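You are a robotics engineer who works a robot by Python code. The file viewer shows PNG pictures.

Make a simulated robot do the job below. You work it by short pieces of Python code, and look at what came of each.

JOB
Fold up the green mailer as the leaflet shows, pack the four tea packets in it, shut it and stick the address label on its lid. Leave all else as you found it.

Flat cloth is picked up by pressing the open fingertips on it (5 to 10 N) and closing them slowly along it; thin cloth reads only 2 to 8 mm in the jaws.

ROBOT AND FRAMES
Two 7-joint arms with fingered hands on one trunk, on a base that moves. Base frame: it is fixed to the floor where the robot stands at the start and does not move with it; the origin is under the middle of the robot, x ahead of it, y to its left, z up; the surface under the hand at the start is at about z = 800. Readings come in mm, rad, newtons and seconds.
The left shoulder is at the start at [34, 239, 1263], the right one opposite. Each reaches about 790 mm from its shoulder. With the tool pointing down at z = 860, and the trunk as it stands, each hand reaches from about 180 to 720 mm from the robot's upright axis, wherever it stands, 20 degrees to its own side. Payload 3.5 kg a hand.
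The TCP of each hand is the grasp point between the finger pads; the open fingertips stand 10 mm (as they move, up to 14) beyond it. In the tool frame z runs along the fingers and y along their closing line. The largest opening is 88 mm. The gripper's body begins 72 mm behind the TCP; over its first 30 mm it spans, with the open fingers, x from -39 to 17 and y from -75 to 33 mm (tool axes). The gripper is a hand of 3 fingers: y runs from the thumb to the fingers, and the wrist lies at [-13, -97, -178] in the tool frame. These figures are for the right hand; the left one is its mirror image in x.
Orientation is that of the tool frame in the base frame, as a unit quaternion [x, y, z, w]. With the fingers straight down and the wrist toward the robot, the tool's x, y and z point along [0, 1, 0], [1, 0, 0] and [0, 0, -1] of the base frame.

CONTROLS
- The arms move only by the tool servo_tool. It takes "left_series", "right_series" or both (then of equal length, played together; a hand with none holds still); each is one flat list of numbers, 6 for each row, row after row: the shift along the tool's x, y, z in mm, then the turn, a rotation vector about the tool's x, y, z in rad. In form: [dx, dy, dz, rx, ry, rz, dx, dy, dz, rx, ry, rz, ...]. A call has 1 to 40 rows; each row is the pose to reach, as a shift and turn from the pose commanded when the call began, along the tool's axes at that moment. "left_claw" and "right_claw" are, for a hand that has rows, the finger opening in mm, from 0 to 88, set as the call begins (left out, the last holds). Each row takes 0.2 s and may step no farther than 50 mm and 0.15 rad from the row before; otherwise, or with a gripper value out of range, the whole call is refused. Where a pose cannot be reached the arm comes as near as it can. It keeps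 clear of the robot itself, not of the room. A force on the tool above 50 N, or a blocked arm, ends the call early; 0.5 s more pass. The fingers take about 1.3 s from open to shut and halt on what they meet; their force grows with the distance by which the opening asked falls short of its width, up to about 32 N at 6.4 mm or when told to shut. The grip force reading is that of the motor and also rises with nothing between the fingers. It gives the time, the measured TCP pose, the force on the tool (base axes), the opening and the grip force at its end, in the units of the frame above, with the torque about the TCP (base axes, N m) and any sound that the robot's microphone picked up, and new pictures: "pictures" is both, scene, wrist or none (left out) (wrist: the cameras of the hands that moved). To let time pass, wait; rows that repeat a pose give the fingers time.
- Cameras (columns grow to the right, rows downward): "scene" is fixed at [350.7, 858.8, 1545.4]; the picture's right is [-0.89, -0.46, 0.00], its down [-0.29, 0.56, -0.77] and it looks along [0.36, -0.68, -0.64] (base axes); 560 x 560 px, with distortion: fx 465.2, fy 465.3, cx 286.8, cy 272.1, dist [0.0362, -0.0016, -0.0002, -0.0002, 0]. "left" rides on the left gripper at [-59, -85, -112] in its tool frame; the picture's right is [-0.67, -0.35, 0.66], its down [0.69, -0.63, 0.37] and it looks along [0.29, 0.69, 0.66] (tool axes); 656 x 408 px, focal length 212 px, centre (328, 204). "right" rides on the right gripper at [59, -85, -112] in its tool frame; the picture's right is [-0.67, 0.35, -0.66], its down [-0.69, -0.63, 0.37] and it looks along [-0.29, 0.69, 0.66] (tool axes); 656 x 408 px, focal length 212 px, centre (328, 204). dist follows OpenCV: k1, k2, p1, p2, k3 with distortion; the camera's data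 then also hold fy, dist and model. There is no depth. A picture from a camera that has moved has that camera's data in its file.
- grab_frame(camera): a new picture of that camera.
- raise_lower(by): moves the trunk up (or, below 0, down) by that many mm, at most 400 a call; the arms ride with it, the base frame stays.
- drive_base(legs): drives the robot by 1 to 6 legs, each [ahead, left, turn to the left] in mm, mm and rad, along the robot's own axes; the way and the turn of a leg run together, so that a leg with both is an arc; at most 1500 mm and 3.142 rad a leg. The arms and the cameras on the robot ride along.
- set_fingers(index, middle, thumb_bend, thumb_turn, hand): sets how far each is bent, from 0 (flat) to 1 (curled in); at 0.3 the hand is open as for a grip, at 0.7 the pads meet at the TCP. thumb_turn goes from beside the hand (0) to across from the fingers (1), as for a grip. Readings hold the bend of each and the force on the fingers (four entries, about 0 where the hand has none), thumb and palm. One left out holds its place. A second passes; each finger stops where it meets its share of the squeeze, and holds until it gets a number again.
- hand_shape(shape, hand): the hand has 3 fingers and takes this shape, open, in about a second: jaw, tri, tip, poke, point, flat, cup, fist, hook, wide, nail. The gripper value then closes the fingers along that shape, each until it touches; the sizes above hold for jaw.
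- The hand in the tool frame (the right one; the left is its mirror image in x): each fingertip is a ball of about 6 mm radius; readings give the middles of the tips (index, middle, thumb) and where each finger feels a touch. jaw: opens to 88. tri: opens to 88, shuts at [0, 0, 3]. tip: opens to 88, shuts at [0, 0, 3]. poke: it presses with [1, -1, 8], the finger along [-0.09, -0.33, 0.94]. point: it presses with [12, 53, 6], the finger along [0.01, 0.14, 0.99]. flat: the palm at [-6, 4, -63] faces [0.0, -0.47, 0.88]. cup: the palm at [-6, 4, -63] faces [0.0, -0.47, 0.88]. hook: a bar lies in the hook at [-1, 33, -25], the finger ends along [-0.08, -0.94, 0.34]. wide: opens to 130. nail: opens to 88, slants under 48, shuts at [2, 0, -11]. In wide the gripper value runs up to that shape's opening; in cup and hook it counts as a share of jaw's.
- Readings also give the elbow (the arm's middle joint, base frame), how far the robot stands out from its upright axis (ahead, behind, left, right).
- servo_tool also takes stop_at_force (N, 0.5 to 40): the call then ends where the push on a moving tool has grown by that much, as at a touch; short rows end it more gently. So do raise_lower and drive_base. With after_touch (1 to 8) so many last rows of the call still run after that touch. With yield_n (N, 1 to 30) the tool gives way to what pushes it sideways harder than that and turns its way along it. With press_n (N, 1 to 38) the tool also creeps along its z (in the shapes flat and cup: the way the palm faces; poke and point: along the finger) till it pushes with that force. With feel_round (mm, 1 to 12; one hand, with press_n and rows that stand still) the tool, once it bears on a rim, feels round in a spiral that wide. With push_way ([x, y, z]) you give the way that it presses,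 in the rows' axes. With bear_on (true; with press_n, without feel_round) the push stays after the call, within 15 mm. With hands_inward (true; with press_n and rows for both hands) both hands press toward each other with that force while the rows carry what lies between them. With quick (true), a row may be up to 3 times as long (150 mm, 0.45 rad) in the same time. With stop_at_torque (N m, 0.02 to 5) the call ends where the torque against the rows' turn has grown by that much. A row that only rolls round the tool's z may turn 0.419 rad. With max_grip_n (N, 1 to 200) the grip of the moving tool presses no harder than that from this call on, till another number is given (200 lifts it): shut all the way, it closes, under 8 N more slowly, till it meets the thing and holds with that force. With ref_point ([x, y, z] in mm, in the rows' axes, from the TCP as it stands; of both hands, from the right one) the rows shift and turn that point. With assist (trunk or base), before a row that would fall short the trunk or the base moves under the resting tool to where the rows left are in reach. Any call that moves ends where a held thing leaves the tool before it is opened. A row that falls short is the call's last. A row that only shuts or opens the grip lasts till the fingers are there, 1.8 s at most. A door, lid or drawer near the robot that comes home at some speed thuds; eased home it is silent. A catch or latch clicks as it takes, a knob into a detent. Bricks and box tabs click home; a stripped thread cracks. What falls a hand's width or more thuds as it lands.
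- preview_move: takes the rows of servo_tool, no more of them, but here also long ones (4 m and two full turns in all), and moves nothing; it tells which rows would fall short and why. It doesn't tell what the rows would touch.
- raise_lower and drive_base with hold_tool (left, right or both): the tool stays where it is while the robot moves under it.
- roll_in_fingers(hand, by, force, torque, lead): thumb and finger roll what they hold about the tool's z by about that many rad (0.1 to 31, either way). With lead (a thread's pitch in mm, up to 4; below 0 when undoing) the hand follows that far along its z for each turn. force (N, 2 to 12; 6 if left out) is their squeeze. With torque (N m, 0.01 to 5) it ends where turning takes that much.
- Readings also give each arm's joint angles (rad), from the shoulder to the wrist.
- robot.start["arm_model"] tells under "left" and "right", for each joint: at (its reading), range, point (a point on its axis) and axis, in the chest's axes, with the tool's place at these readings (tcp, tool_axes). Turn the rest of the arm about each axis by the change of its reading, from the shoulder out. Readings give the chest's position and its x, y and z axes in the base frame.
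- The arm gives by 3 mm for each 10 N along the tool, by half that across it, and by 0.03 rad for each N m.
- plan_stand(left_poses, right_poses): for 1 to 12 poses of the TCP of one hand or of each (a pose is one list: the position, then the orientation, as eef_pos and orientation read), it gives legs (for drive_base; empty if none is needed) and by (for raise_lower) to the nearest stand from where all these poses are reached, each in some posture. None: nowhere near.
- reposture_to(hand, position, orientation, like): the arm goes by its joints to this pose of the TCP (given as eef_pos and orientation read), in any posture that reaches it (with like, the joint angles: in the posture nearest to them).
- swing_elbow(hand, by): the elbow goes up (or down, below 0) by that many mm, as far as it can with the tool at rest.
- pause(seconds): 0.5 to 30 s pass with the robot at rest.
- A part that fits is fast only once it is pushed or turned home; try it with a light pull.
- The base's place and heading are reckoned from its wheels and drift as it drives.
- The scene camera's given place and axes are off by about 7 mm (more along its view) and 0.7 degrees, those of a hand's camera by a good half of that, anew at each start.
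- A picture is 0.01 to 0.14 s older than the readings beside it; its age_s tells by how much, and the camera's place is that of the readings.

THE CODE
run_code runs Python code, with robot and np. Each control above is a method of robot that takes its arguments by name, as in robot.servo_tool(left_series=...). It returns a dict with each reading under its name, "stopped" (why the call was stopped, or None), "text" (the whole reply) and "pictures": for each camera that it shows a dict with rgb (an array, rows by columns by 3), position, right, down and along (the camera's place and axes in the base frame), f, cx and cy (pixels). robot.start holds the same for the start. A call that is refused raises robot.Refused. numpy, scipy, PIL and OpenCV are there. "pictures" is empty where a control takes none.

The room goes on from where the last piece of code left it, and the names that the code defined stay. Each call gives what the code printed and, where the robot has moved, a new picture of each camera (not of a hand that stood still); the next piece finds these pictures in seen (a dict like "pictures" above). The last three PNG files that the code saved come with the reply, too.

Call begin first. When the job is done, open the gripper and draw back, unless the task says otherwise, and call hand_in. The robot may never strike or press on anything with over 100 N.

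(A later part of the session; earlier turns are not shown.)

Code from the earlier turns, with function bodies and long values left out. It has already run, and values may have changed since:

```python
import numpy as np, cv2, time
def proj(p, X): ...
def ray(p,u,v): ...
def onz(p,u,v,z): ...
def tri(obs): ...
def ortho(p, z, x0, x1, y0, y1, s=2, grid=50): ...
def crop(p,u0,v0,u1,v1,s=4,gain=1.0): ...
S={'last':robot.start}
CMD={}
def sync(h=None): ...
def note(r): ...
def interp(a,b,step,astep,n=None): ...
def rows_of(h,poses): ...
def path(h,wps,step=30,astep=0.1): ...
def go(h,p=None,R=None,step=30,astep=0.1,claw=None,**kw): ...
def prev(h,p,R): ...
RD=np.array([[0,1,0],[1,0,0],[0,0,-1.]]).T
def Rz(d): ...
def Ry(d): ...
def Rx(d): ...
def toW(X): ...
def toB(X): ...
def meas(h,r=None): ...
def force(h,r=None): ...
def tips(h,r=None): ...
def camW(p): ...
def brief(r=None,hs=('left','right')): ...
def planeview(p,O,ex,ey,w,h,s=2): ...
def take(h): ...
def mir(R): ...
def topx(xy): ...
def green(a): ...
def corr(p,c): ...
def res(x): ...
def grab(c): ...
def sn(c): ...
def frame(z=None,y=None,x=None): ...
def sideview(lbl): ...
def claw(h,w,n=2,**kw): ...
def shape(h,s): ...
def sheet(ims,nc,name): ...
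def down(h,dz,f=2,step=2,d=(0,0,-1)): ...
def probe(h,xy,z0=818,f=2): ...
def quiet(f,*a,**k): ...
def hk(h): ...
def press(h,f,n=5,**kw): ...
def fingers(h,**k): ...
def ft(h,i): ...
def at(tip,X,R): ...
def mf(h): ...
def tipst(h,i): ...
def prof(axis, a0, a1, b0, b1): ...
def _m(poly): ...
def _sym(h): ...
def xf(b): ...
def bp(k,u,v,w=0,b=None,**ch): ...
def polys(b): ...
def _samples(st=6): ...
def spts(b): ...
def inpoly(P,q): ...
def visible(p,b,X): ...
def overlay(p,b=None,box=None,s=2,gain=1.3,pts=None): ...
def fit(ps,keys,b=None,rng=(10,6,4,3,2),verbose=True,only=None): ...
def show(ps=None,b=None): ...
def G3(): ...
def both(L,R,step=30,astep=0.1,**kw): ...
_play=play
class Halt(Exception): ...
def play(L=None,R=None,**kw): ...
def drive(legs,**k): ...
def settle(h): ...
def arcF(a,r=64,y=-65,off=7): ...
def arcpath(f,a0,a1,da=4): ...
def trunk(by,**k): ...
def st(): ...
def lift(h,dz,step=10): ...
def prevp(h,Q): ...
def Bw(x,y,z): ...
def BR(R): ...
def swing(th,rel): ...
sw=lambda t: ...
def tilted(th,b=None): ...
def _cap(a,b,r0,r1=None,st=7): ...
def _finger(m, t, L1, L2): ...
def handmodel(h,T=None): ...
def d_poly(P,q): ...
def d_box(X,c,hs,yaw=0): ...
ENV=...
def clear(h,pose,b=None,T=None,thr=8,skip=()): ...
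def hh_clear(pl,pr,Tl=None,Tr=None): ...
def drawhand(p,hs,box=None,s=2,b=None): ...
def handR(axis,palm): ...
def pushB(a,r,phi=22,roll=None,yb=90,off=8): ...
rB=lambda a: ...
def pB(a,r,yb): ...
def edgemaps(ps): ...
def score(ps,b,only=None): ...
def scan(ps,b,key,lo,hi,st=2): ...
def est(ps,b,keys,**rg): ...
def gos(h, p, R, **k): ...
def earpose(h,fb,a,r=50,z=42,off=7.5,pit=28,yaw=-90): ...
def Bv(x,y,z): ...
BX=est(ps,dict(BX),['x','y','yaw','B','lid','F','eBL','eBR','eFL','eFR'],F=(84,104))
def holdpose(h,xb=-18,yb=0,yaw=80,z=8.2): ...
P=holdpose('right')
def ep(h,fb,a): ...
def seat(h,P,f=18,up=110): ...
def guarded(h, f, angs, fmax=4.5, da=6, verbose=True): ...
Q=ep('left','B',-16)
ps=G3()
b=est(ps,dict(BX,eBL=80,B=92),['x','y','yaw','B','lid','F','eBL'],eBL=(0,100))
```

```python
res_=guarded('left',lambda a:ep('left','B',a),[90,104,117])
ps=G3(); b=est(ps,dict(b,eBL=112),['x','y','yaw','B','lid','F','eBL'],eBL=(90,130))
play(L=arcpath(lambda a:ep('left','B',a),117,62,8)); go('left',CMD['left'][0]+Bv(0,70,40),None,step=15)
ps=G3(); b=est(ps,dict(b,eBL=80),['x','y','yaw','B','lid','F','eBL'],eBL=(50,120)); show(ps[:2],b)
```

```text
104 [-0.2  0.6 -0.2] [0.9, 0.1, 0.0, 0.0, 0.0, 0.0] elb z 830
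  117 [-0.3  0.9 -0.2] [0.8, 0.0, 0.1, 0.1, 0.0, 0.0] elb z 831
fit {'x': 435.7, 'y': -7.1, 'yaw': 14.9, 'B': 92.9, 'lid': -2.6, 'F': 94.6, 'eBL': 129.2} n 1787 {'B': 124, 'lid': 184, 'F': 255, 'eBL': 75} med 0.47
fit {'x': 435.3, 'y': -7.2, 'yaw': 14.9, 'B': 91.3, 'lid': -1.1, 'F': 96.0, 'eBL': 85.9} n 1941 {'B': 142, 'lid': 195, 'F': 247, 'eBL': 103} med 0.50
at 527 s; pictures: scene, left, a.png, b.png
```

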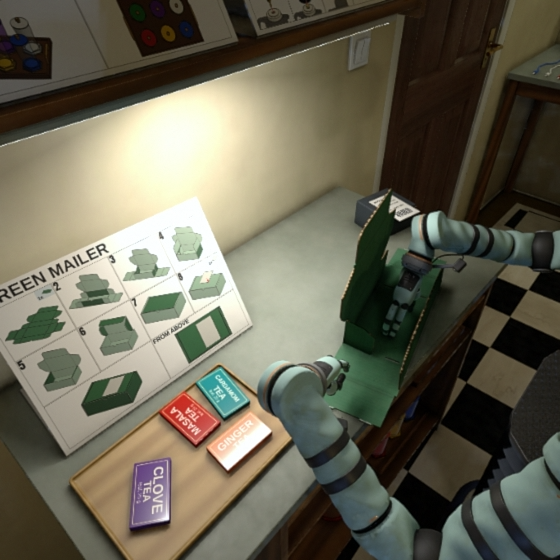

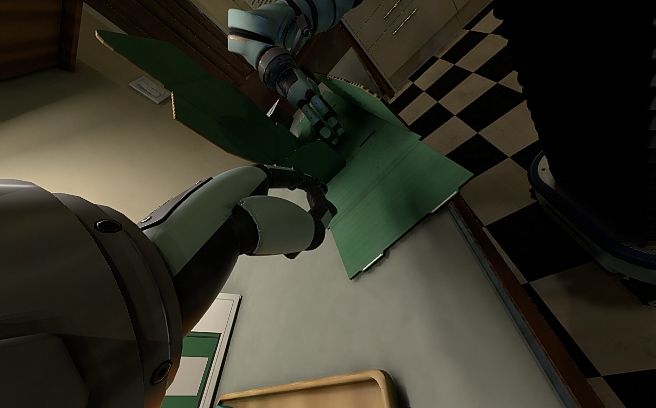

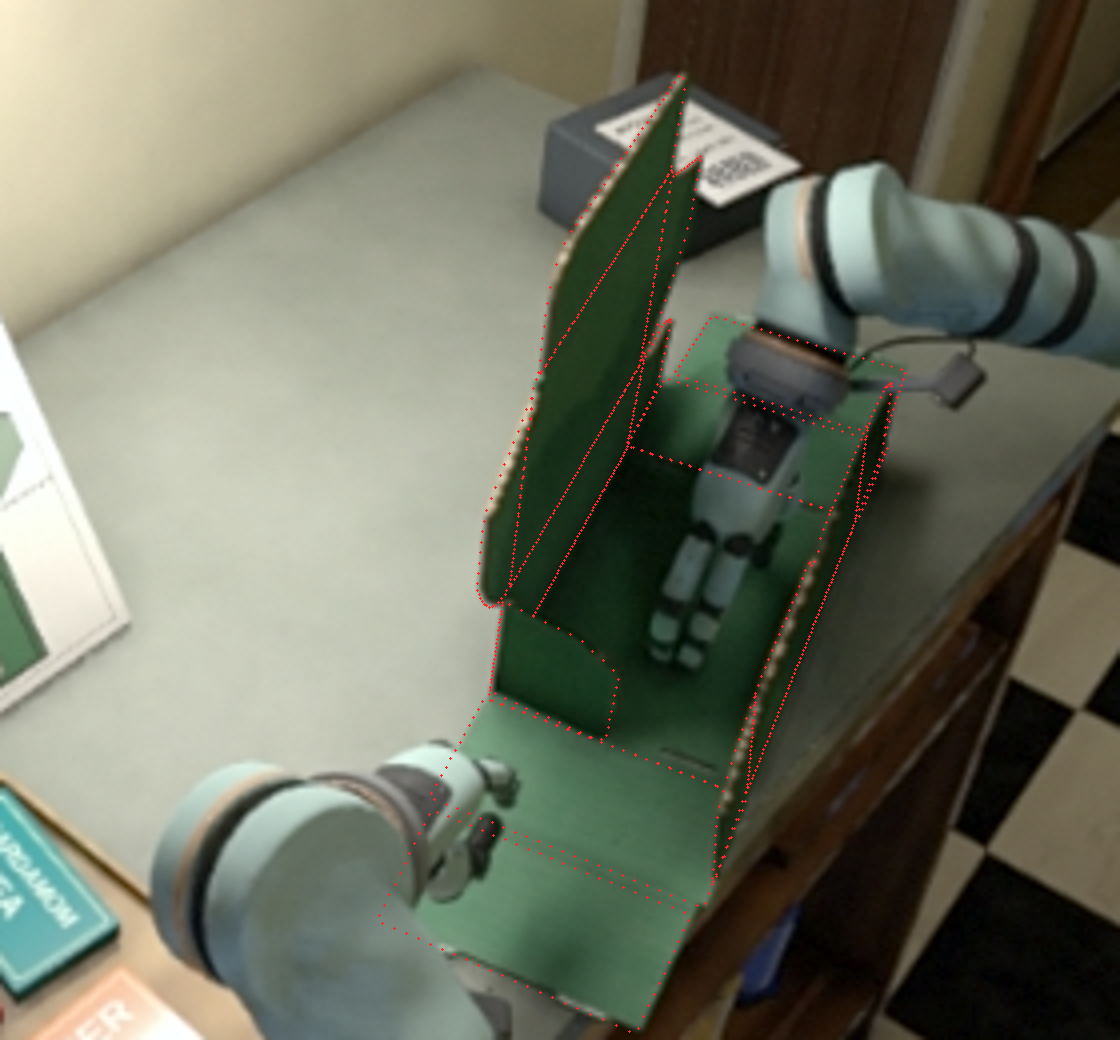

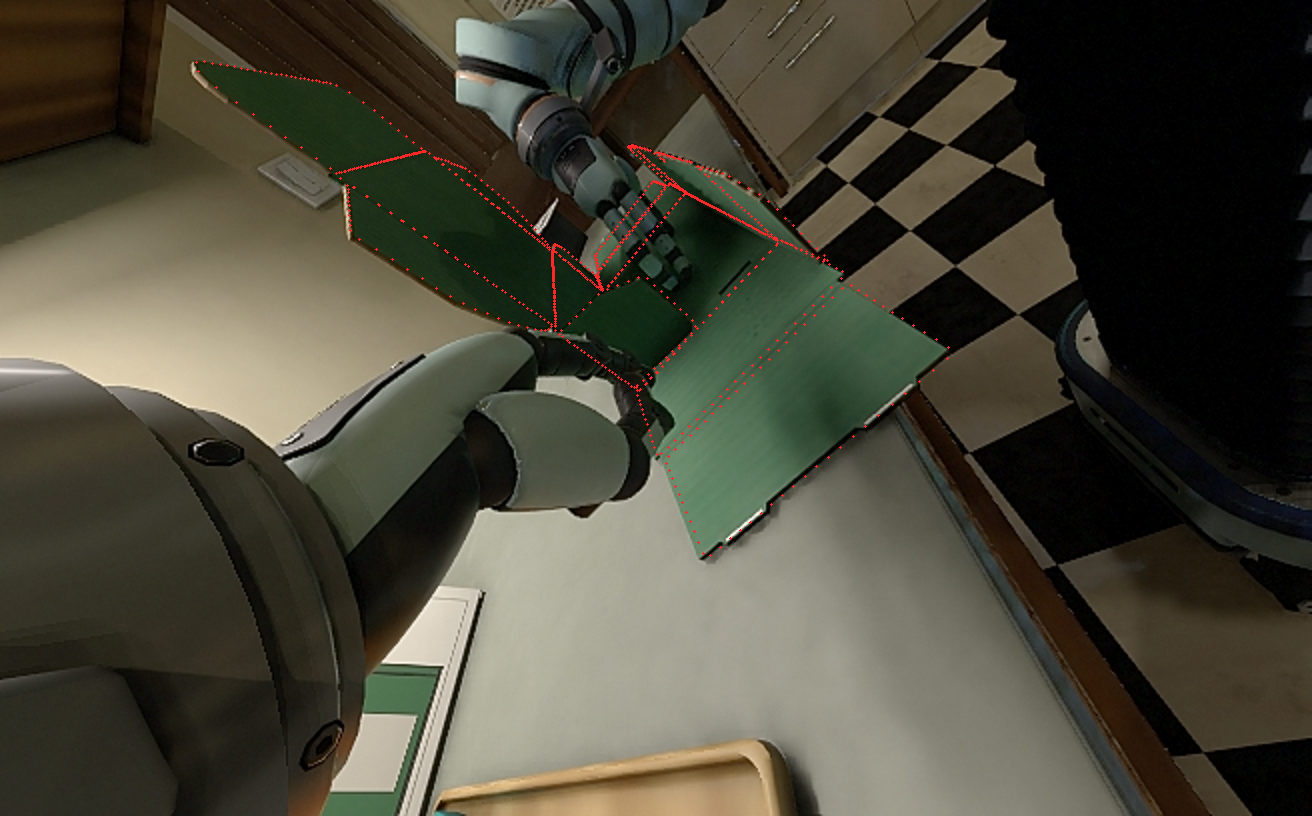

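```python
BX=dict(b)
Q=ep('left','F',-16)
go('left',Q[0]+Bv(0,45,45),Q[1],step=20); go('left',Q[0]+Bv(0,25,0),None,step=15); go('left',*Q,step=10); st()
res_=guarded('left',lambda a:ep('left','F',a),[-16,0,12,24,36,50,70,90,104,116])
if res_ is None:
    play(L=arcpath(lambda a:ep('left','F',a),116,62,8)); go('left',CMD['left'][0]+Bv(0,70,50),None,step=15)
ps=G3(); b=est(ps,dict(b,eFL=80,F=92),['x','y','yaw','B','lid','F','eBL','eFL'],eFL=(0,120)); show(ps[:2],b)
```

```text
chest [ -20.5    1.4 1103.7] up [19.5  0.1 98.1] travel [-183.0, 272.0] elbows [ 36.  332.1 809.1] [ 250.4 -321.3  908.8]
  0 [ 0.5  0.1 -0. ] [0.0, 0.0, 0.0, 0.0, 0.0, 0.0] elb z 810
  12 [-0.8 -0.4  0. ] [0.7, 0.1, 0.1, 0.0, 0.1, 0.1] elb z 815
  24 [-0.8  0.   0. ] [1.1, 0.0, 0.1, 0.0, 0.0, 0.1] elb z 816
  36 [-1.4  0.3 -0. ] [1.3, 0.0, 0.1, 0.1, 0.0, 0.0] elb z 815
  50 [-0.4  0.6 -0.3] [0.8, 0.0, 0.1, 0.0, 0.0, 0.1] elb z 818
  70 [-0.9  0.8 -0.4] [0.9, 0.0, 0.0, 0.0, 0.1, 0.0] elb z 816
  90 [-0.3  0.7  0.2] [0.6, 0.1, 0.1, 0.0, 0.1, 0.1] elb z 818
  104 [-0.8  1.1  0.1] [0.7, 0.0, 0.1, 0.0, 0.0, 0.1] elb z 819
  116 [-0.1  0.9 -0.3] [0.8, 0.1, 0.0, 0.1, 0.1, 0.0] elb z 818
fit {'x': 435.3, 'y': -7.6, 'yaw': 14.9, 'B': 91.5, 'lid': -1.0, 'F': 90.5, 'eBL': 85.7, 'eFL': 74.4} n 1808 {'B': 133, 'lid': 177, 'F': 213, 'eBL': 86, 'eFL': 113} med 0.47
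at 550 s; pictures: scene, left, a.png, b.png
```

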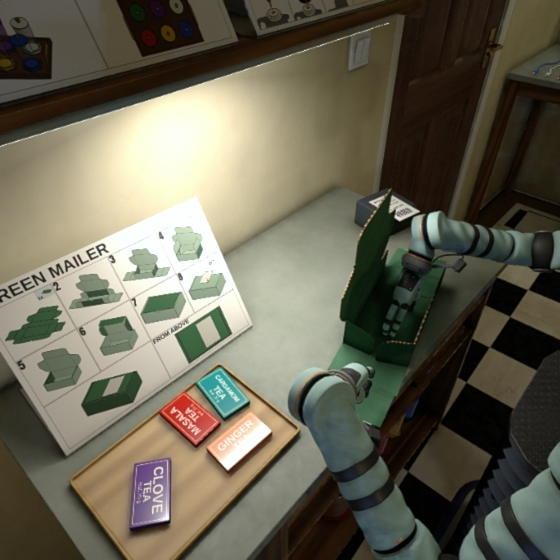

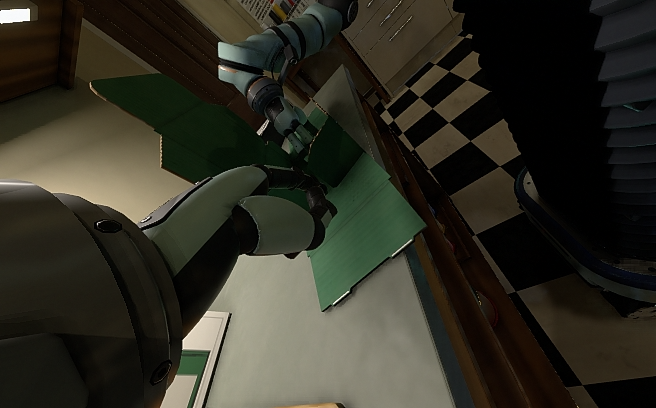

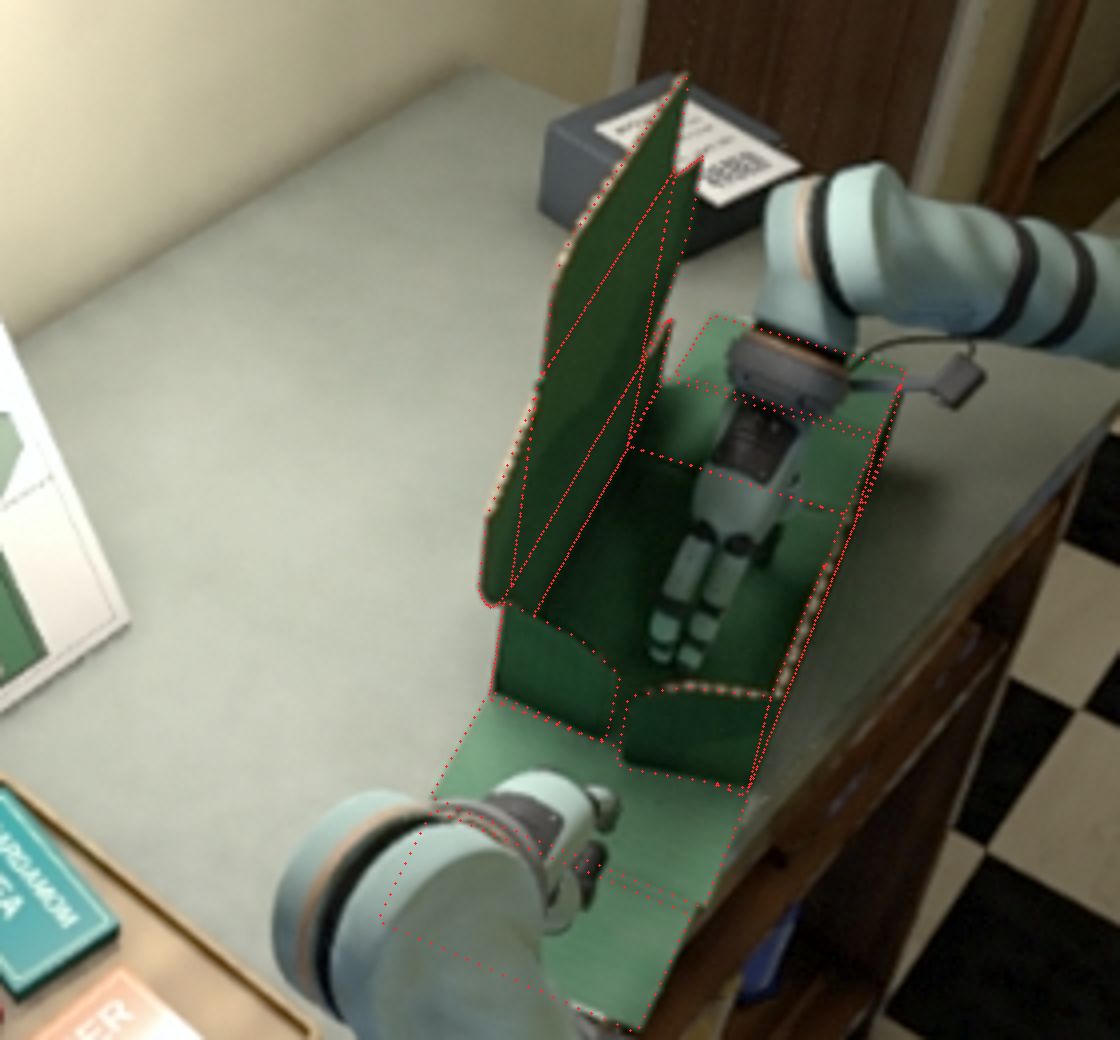

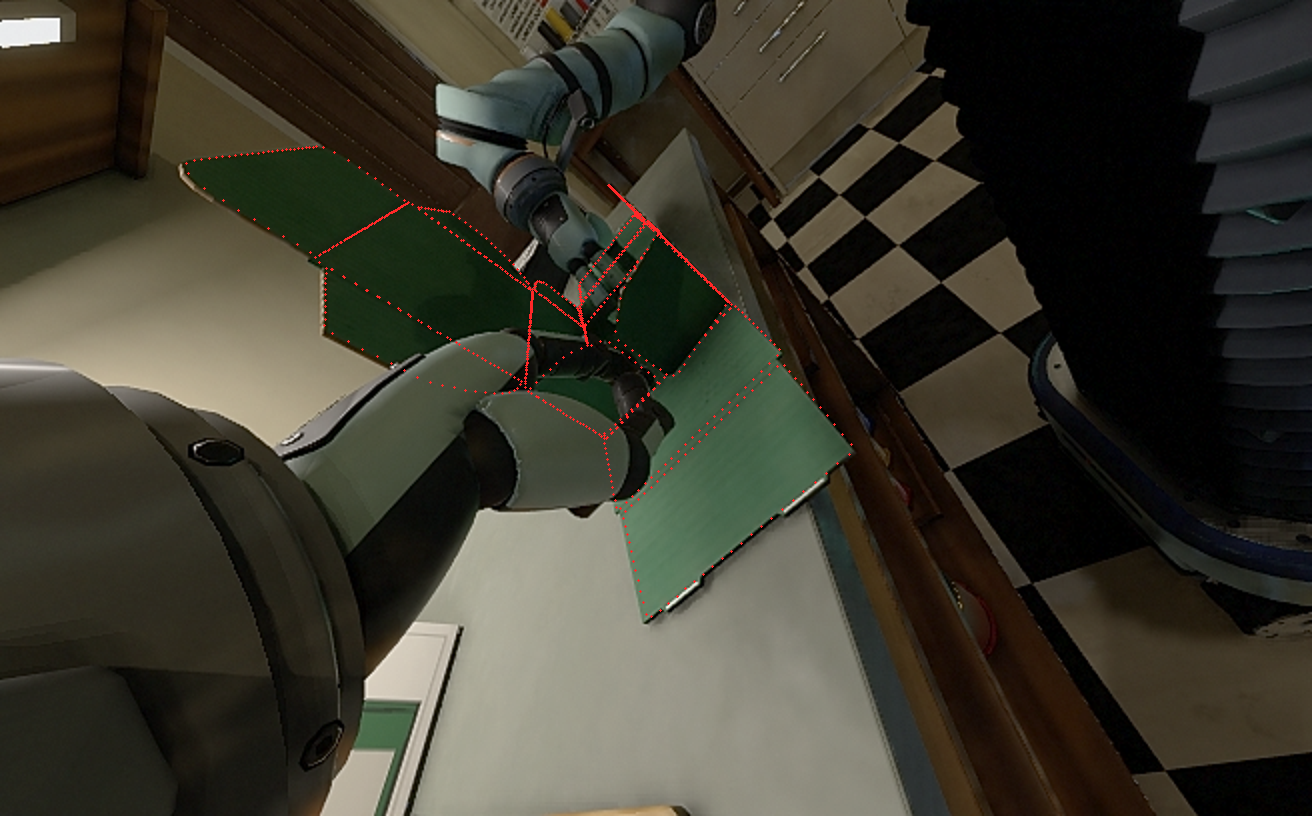

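```python
BX=dict(b)
Q=ep('left','F',60); go('left',*Q,step=12)
res_=guarded('left',lambda a:ep('left','F',a),[60,100,116,127])
play(L=arcpath(lambda a:ep('left','F',a),127,66,8)); go('left',CMD['left'][0]+Bv(20,80,60),None,step=15)
ps=G3(); b=est(ps,dict(b,eFL=84),['x','y','yaw','B','lid','F','eBL','eFL'],eFL=(60,110)); show(ps[:2],b)
```

```text
100 [ 0.1  0.4 -0.2] [0.3, 0.1, 0.0, 0.0, 0.0, 0.0] elb z 816
  116 [ 0.4  0.8 -0.3] [0.7, 0.0, 0.0, 0.1, 0.1, 0.0] elb z 819
  127 [ 0.2  1.1 -0. ] [0.9, 0.0, 0.1, 0.0, 0.0, 0.1] elb z 818
fit {'x': 434.4, 'y': -7.4, 'yaw': 14.9, 'B': 91.3, 'lid': -0.8, 'F': 89.4, 'eBL': 85.3, 'eFL': 87.1} n 1852 {'B': 149, 'lid': 180, 'F': 195, 'eBL': 98, 'eFL': 111} med 0.48
at 564 s; pictures: scene, left, a.png, b.png
```

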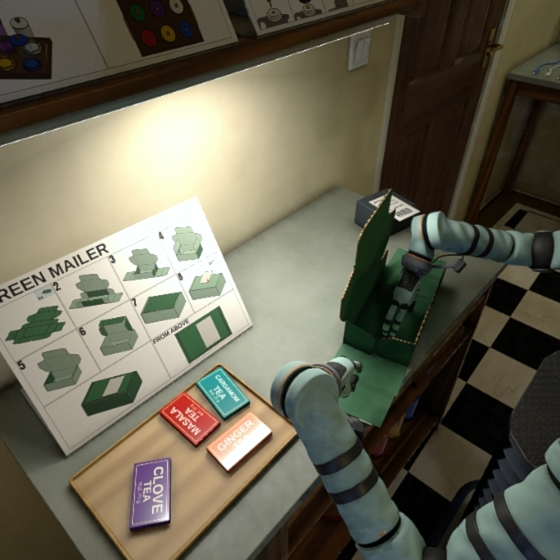

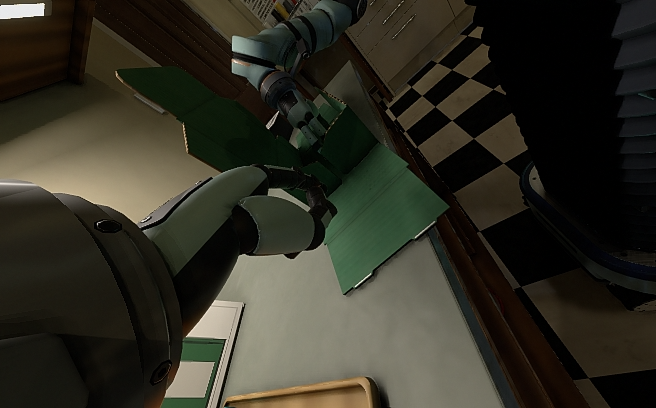

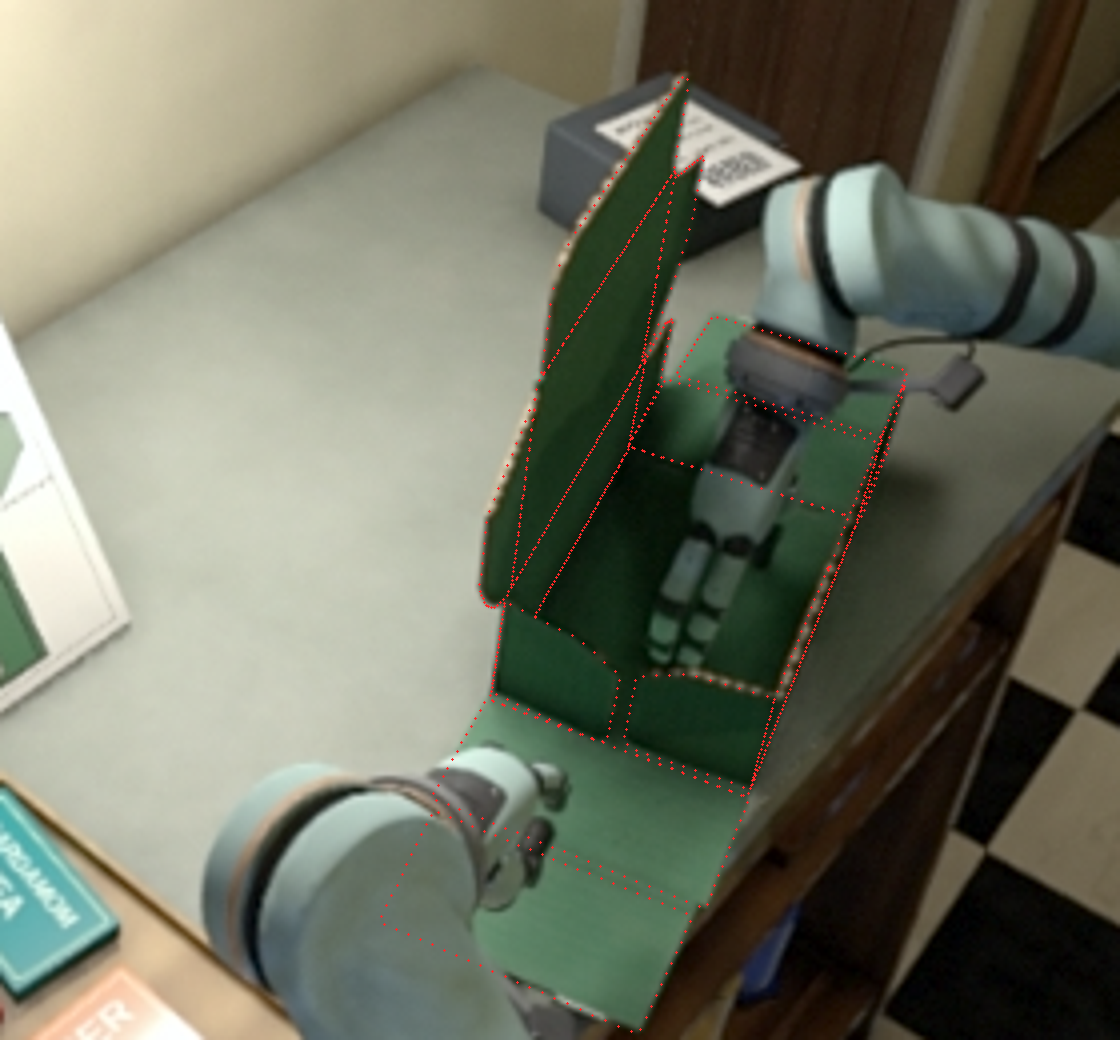

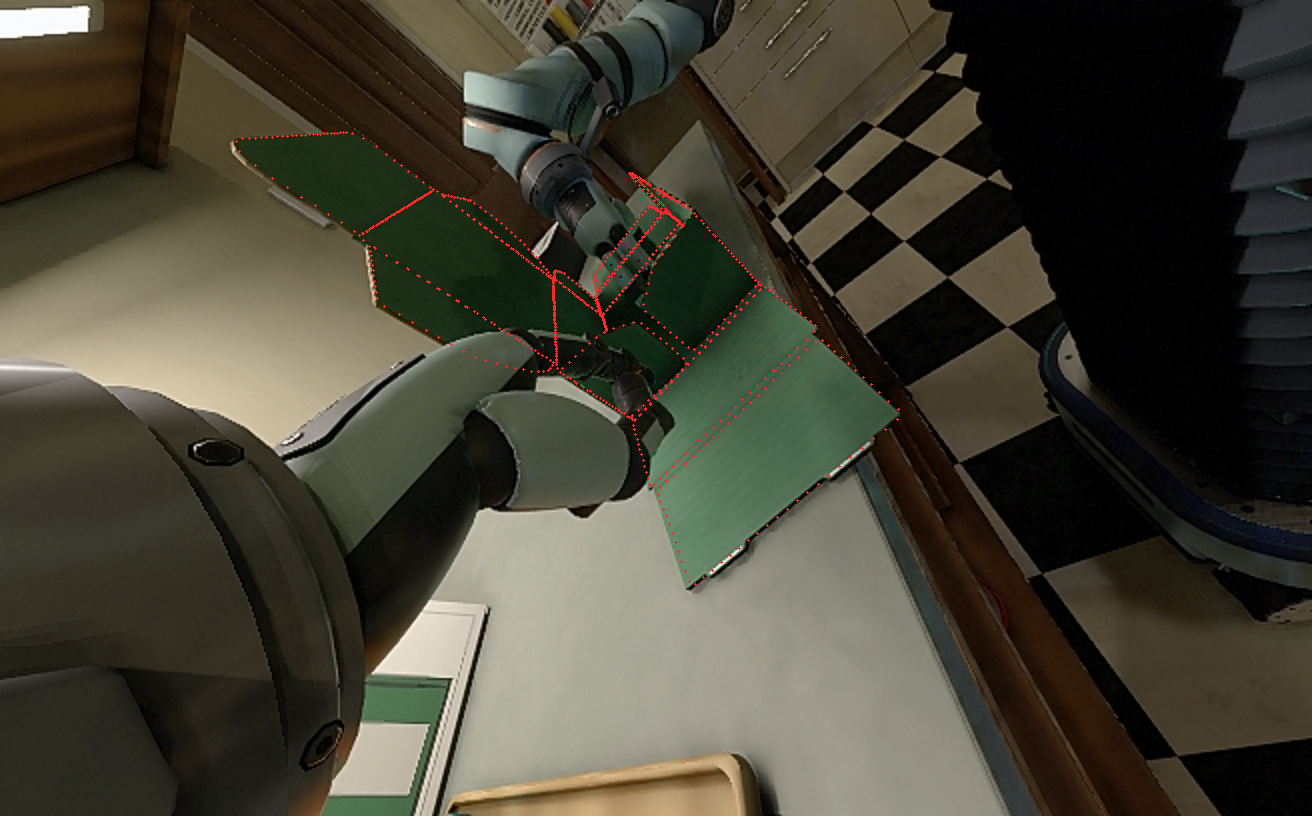

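```python
BX=dict(b)
lift('right',25,5); go('right',CMD['right'][0]+Bv(-10,0,100),None,step=15)
go('right',[440,-330,1010],Rz(-20)@RD); settle('right'); pd1=grab('right')
go('right',[500,-400,990],Rz(-10)@RD); pd2=grab('right'); pd0=grab('scene')
crop(pd0,340,175,440,250,10).save('a.png'); crop(pd1,0,0,400,300,3).save('b.png'); crop(pd2,0,0,400,300,3).save('c.png')
```

```text
!! right off by 6.7 mm 0.026 rad
at 577 s; pictures: scene, right, a.png, b.png, c.png
```

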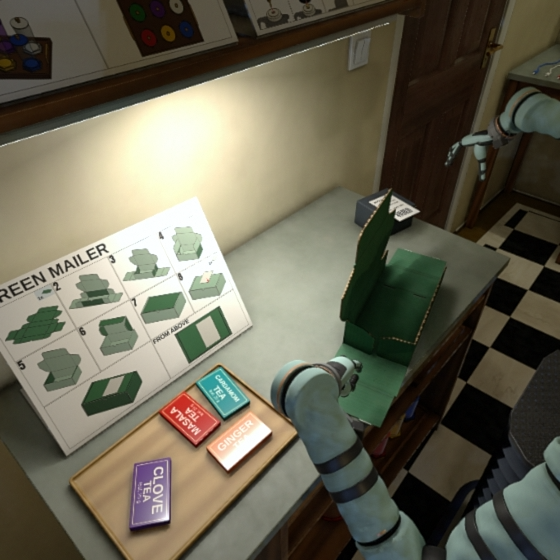

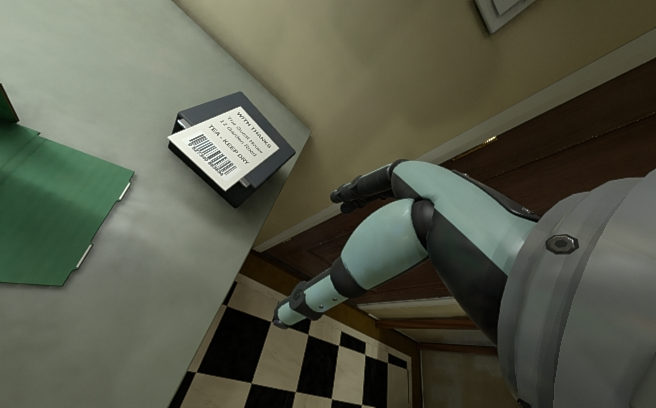

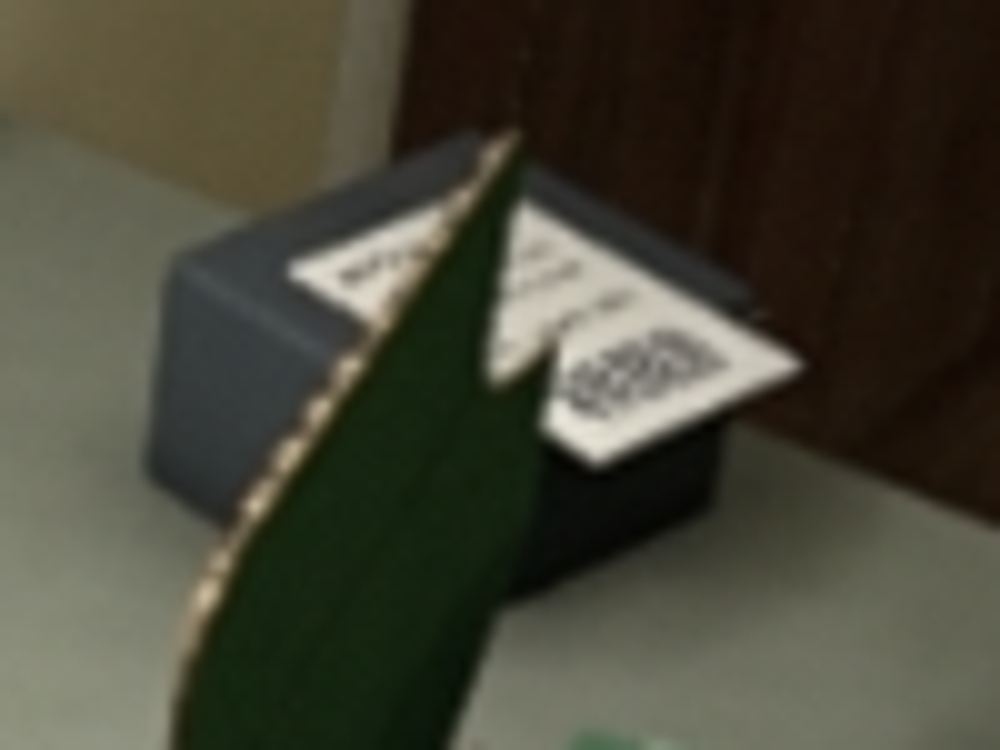

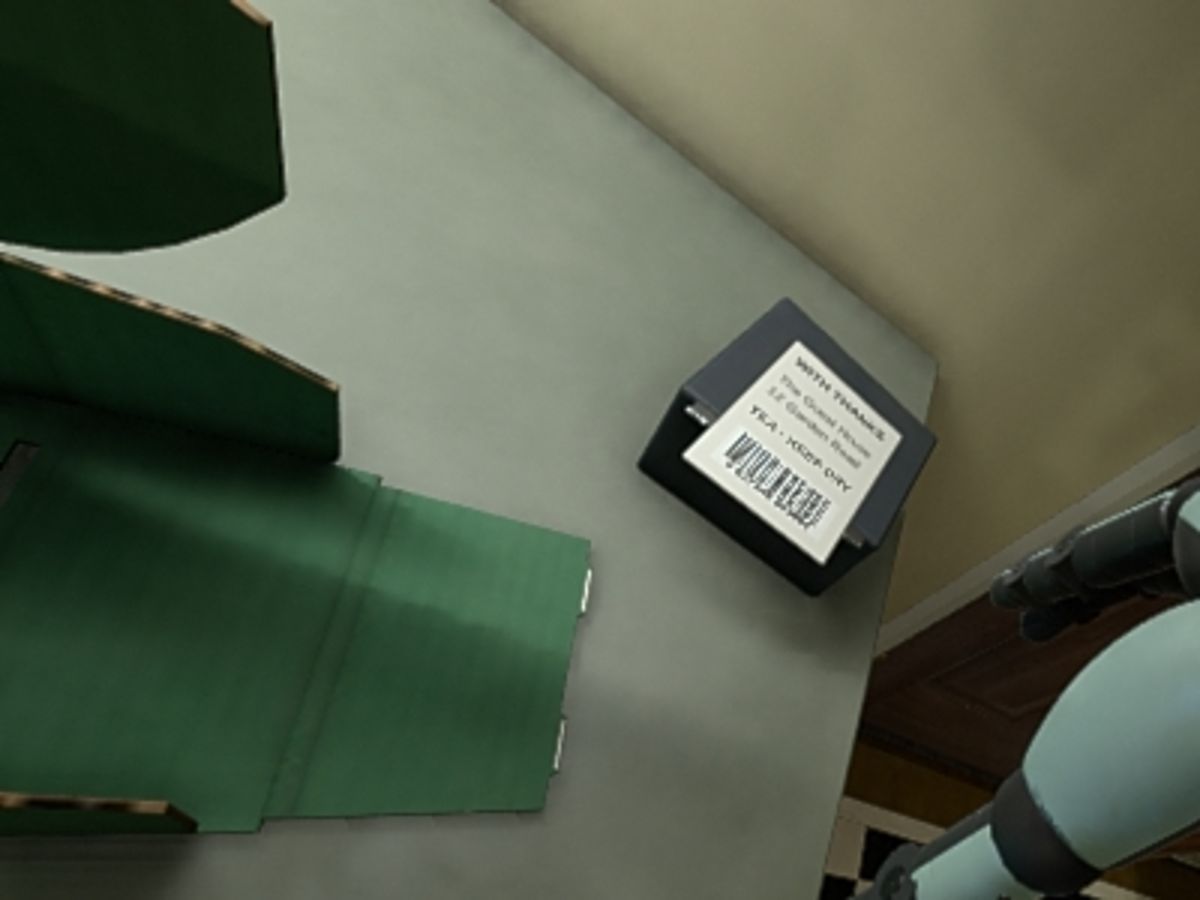

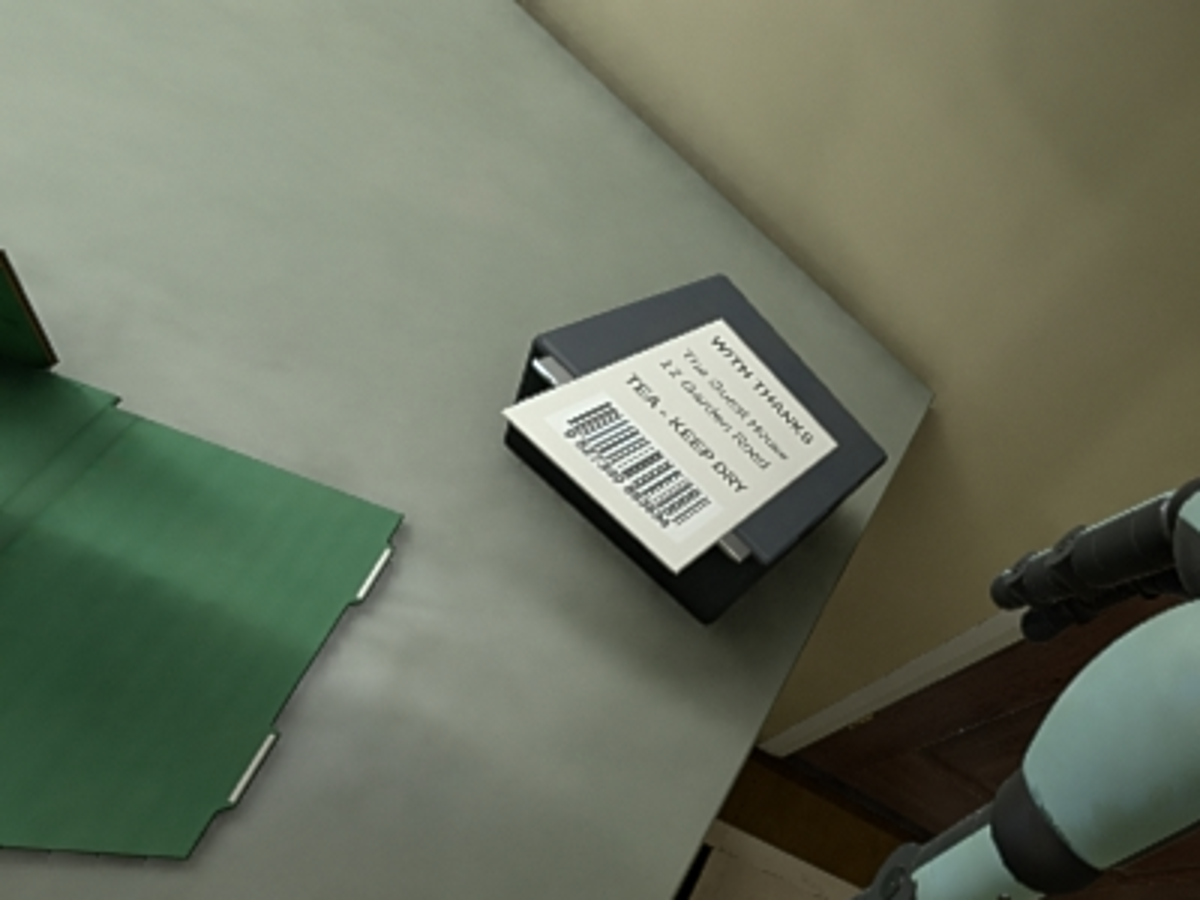

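```python
def cz(u,v,box,s): return (box[0]+(u+.5)/s-.5, box[1]+(v+.5)/s-.5)
LB={}
for nm,a,b_,c in [('FL',(596,467),(682,456),(501,411)),('FR',(806,364),(823,565),(676,573)),('BL',(287,270),(798,340),(722,318)),('BR',None,(902,436),(838,445)),
  ('dTFL',None,(682,387),(535,338)),('dTBL',(172,262),(787,296),(722,273)),('dTBR',None,(937,438),(887,457)),('dTFR',None,(877,547),(765,565)),('dBFL',None,(637,466),(503,440)),('dBFR',(715,505),(815,597),(707,625))]:
    o=[(pd1,*cz(*b_,(0,0),3)),(pd2,*cz(*c,(0,0),3))]+([(pd0,*cz(*a,(340,175),10))] if a else [])
    X,e=tri(o); LB[nm]=X; print(nm,X,np.round(e,1))
print(np.linalg.norm(LB['FL']-LB['FR']),np.linalg.norm(LB['FL']-LB['BL']),np.degrees(np.arctan2(*(LB['BL']-LB['FL'])[[1,0]])))
```

```text
FL [ 580.6 -257.9  874.6] [0.7 1.  0.5]
FR [ 563.1 -332.2  877.2] [1.2 1.  0.4]
BL [ 692.5 -281.7  875.8] [0.8 0.4 0.4]
BR [ 679.4 -356.6  872.9] [0.2 0.2]
dTFL [ 620.9 -244.4  869.3] [0.2 0.2]
dTBL [ 720.4 -267.2  874. ] [0.4 0.4 0.1]
dTBR [ 700.  -381.5  870.7] [0.1 0.1]
dTFR [ 593.1 -358.3  872.5] [0.2 0.2]
dBFL [ 619.4 -244.6  800.5] [0.4 0.4]
dBFR [ 592.1 -358.9  805.6] [0.9 0.7 0.3]
76.42515475523572 114.40411546048134 -11.990262507818976
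at 577 s; pictures: none, as the robot has not moved
```

```python
ENV['disp']=lambda X:d_box(X,np.array([643,-309,838.]),np.array([72,60,39.]),-12)
shape('right','point'); shape('left','jaw'); shape('right','point'); claw('left',88)
def epR(fb,a,yaw=-75,pit=5): return earpose('right',fb,a,r=np.interp(a,[40,90],[57,52]),z=np.interp(a,[40,90],[15,26]),pit=pit,yaw=yaw)
for fb in 'BF':
    for a in [-16,0,30,60,90,124]:
        Q=epR(fb,a,-82 if fb=='B' else -80); print(fb,a,clear('right',Q,dict(BX,**{'e'+fb+'R':max(a,0)},**({'eBR':85} if fb=='F' else {})),thr=25,skip=('indextip','index')))
print(prevp('right',[epR('B',a,-82) for a in range(-16,125,10)]+[epR('F',a,-80) for a in range(-16,125,10)]))
P=holdpose('left',yb=-5); print(clear('left',P,thr=15,skip=('floor','table')),'|',prevp('left',[(P[0]+Bv(-15,0,110),P[1]),P]))
```

```text
B -16 thenar/disp:4 thumbtip/eBR:17 thumb/eBR:18 thumb/disp:23
B 0 thenar/disp:8 thumbtip/eBR:15 middletip/disp:20 thumb/eBR:20 palm/disp:23 middle/disp:25
B 30 thumbtip/eBR:20 thumb/eBR:25
B 60 
B 90 
B 124 palm/dR:16 ring/dR:18 middle/eBR:19 middle/dR:22
F -16 middle/eFR:16
F 0 middle/eFR:19 thumbtip/eFR:19
F 30 middle/eFR:23
F 60 
F 90 
F 124 middle/eBR:4 thumbtip/eFR:21 thumb/eFR:22 thumb/F:25
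every row is in reach
 | every row is in reach
at 581 s; pictures: scene, right, left
```

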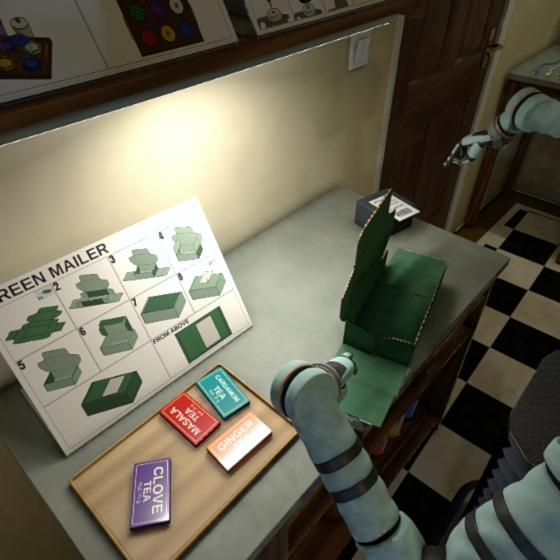

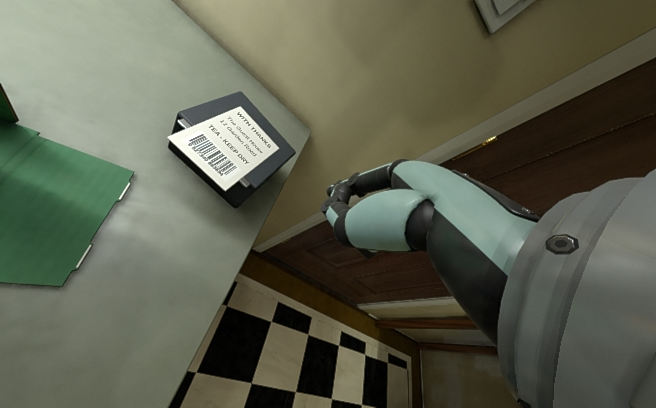

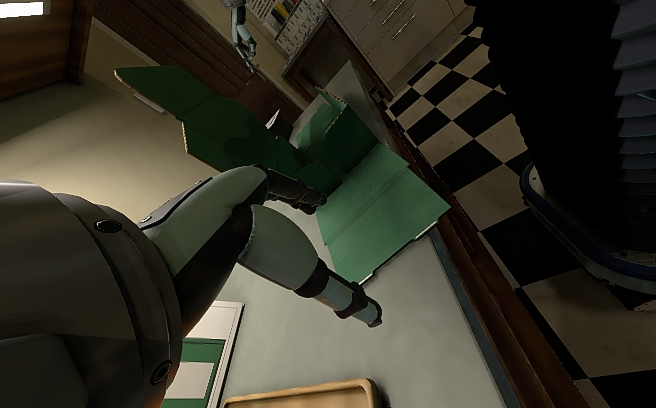

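```python
go('right',[430,-330,1000],Rz(20)@RD)
go('left',CMD['left'][0]+[0,0,70],None)
def pinchF(h,yb,z=55,yaw=0): return at(np.array([0,0,3.]),bp('F',-69.2-z,yb,0),BR(Rz(yaw)@RD))
P=pinchF('left',35)
go('left',P[0]+Bv(-15,0,80),P[1],claw=40); go('right',None,None); drive([[-45,0,0]],hold_tool='left'); 
ps=G3(); BX=fit(ps,['x','y','yaw','B','lid','F','eBL','eFL'],rng=(6,4,3,2)); P=pinchF('left',35)
go('left',P[0]+[0,0,50],P[1]); settle('left'); go('left',*P,step=10); claw('left',0,2,max_grip_n=30); brief(hs=['left'])
def carry(h,nb,dz=0,step=6):
    p,R=CMD[h]; Rr=Rz(nb['yaw']-BX['yaw']); c0=np.array([BX['x'],BX['y'],0]); c1=np.array([nb['x'],nb['y'],0])
    return go(h,c1+Rr@(p-c0)+[0,0,dz],Rr@R,step=step,astep=0.03)
nb=dict(BX,x=378,y=5,yaw=0); carry('left',dict(nb,yaw=-1),dz=1.5)
ps=G3(); b=fit(ps,['x','y','yaw'],nb,rng=(20,14,10,6,4,3)); show(ps[:2],b)
```

```text
base [-94.2  -0.1   0. ] 0.4603931061116793 None
fit {'x': 433.2, 'y': -7.3, 'yaw': 14.9, 'B': 91.5, 'lid': -1.1, 'F': 88.5, 'eBL': 86.8, 'eFL': 89.1} n 1729 {'B': 204, 'lid': 183, 'F': 167, 'eBL': 68, 'eFL': 65} med 0.46
t 596.2 stop=None
  left p=[356.6   7.7 859.1] F=[ 0.5 -0.2 -1. ] w=0.0 g=30.0 ff=[18.8  9.5  0.1  0.  28.1  0.1]
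fit {'x': 374.7, 'y': 6.0, 'yaw': -0.9} n 1436 {} med 0.52
at 599 s; pictures: scene, right, left, a.png, b.png
```

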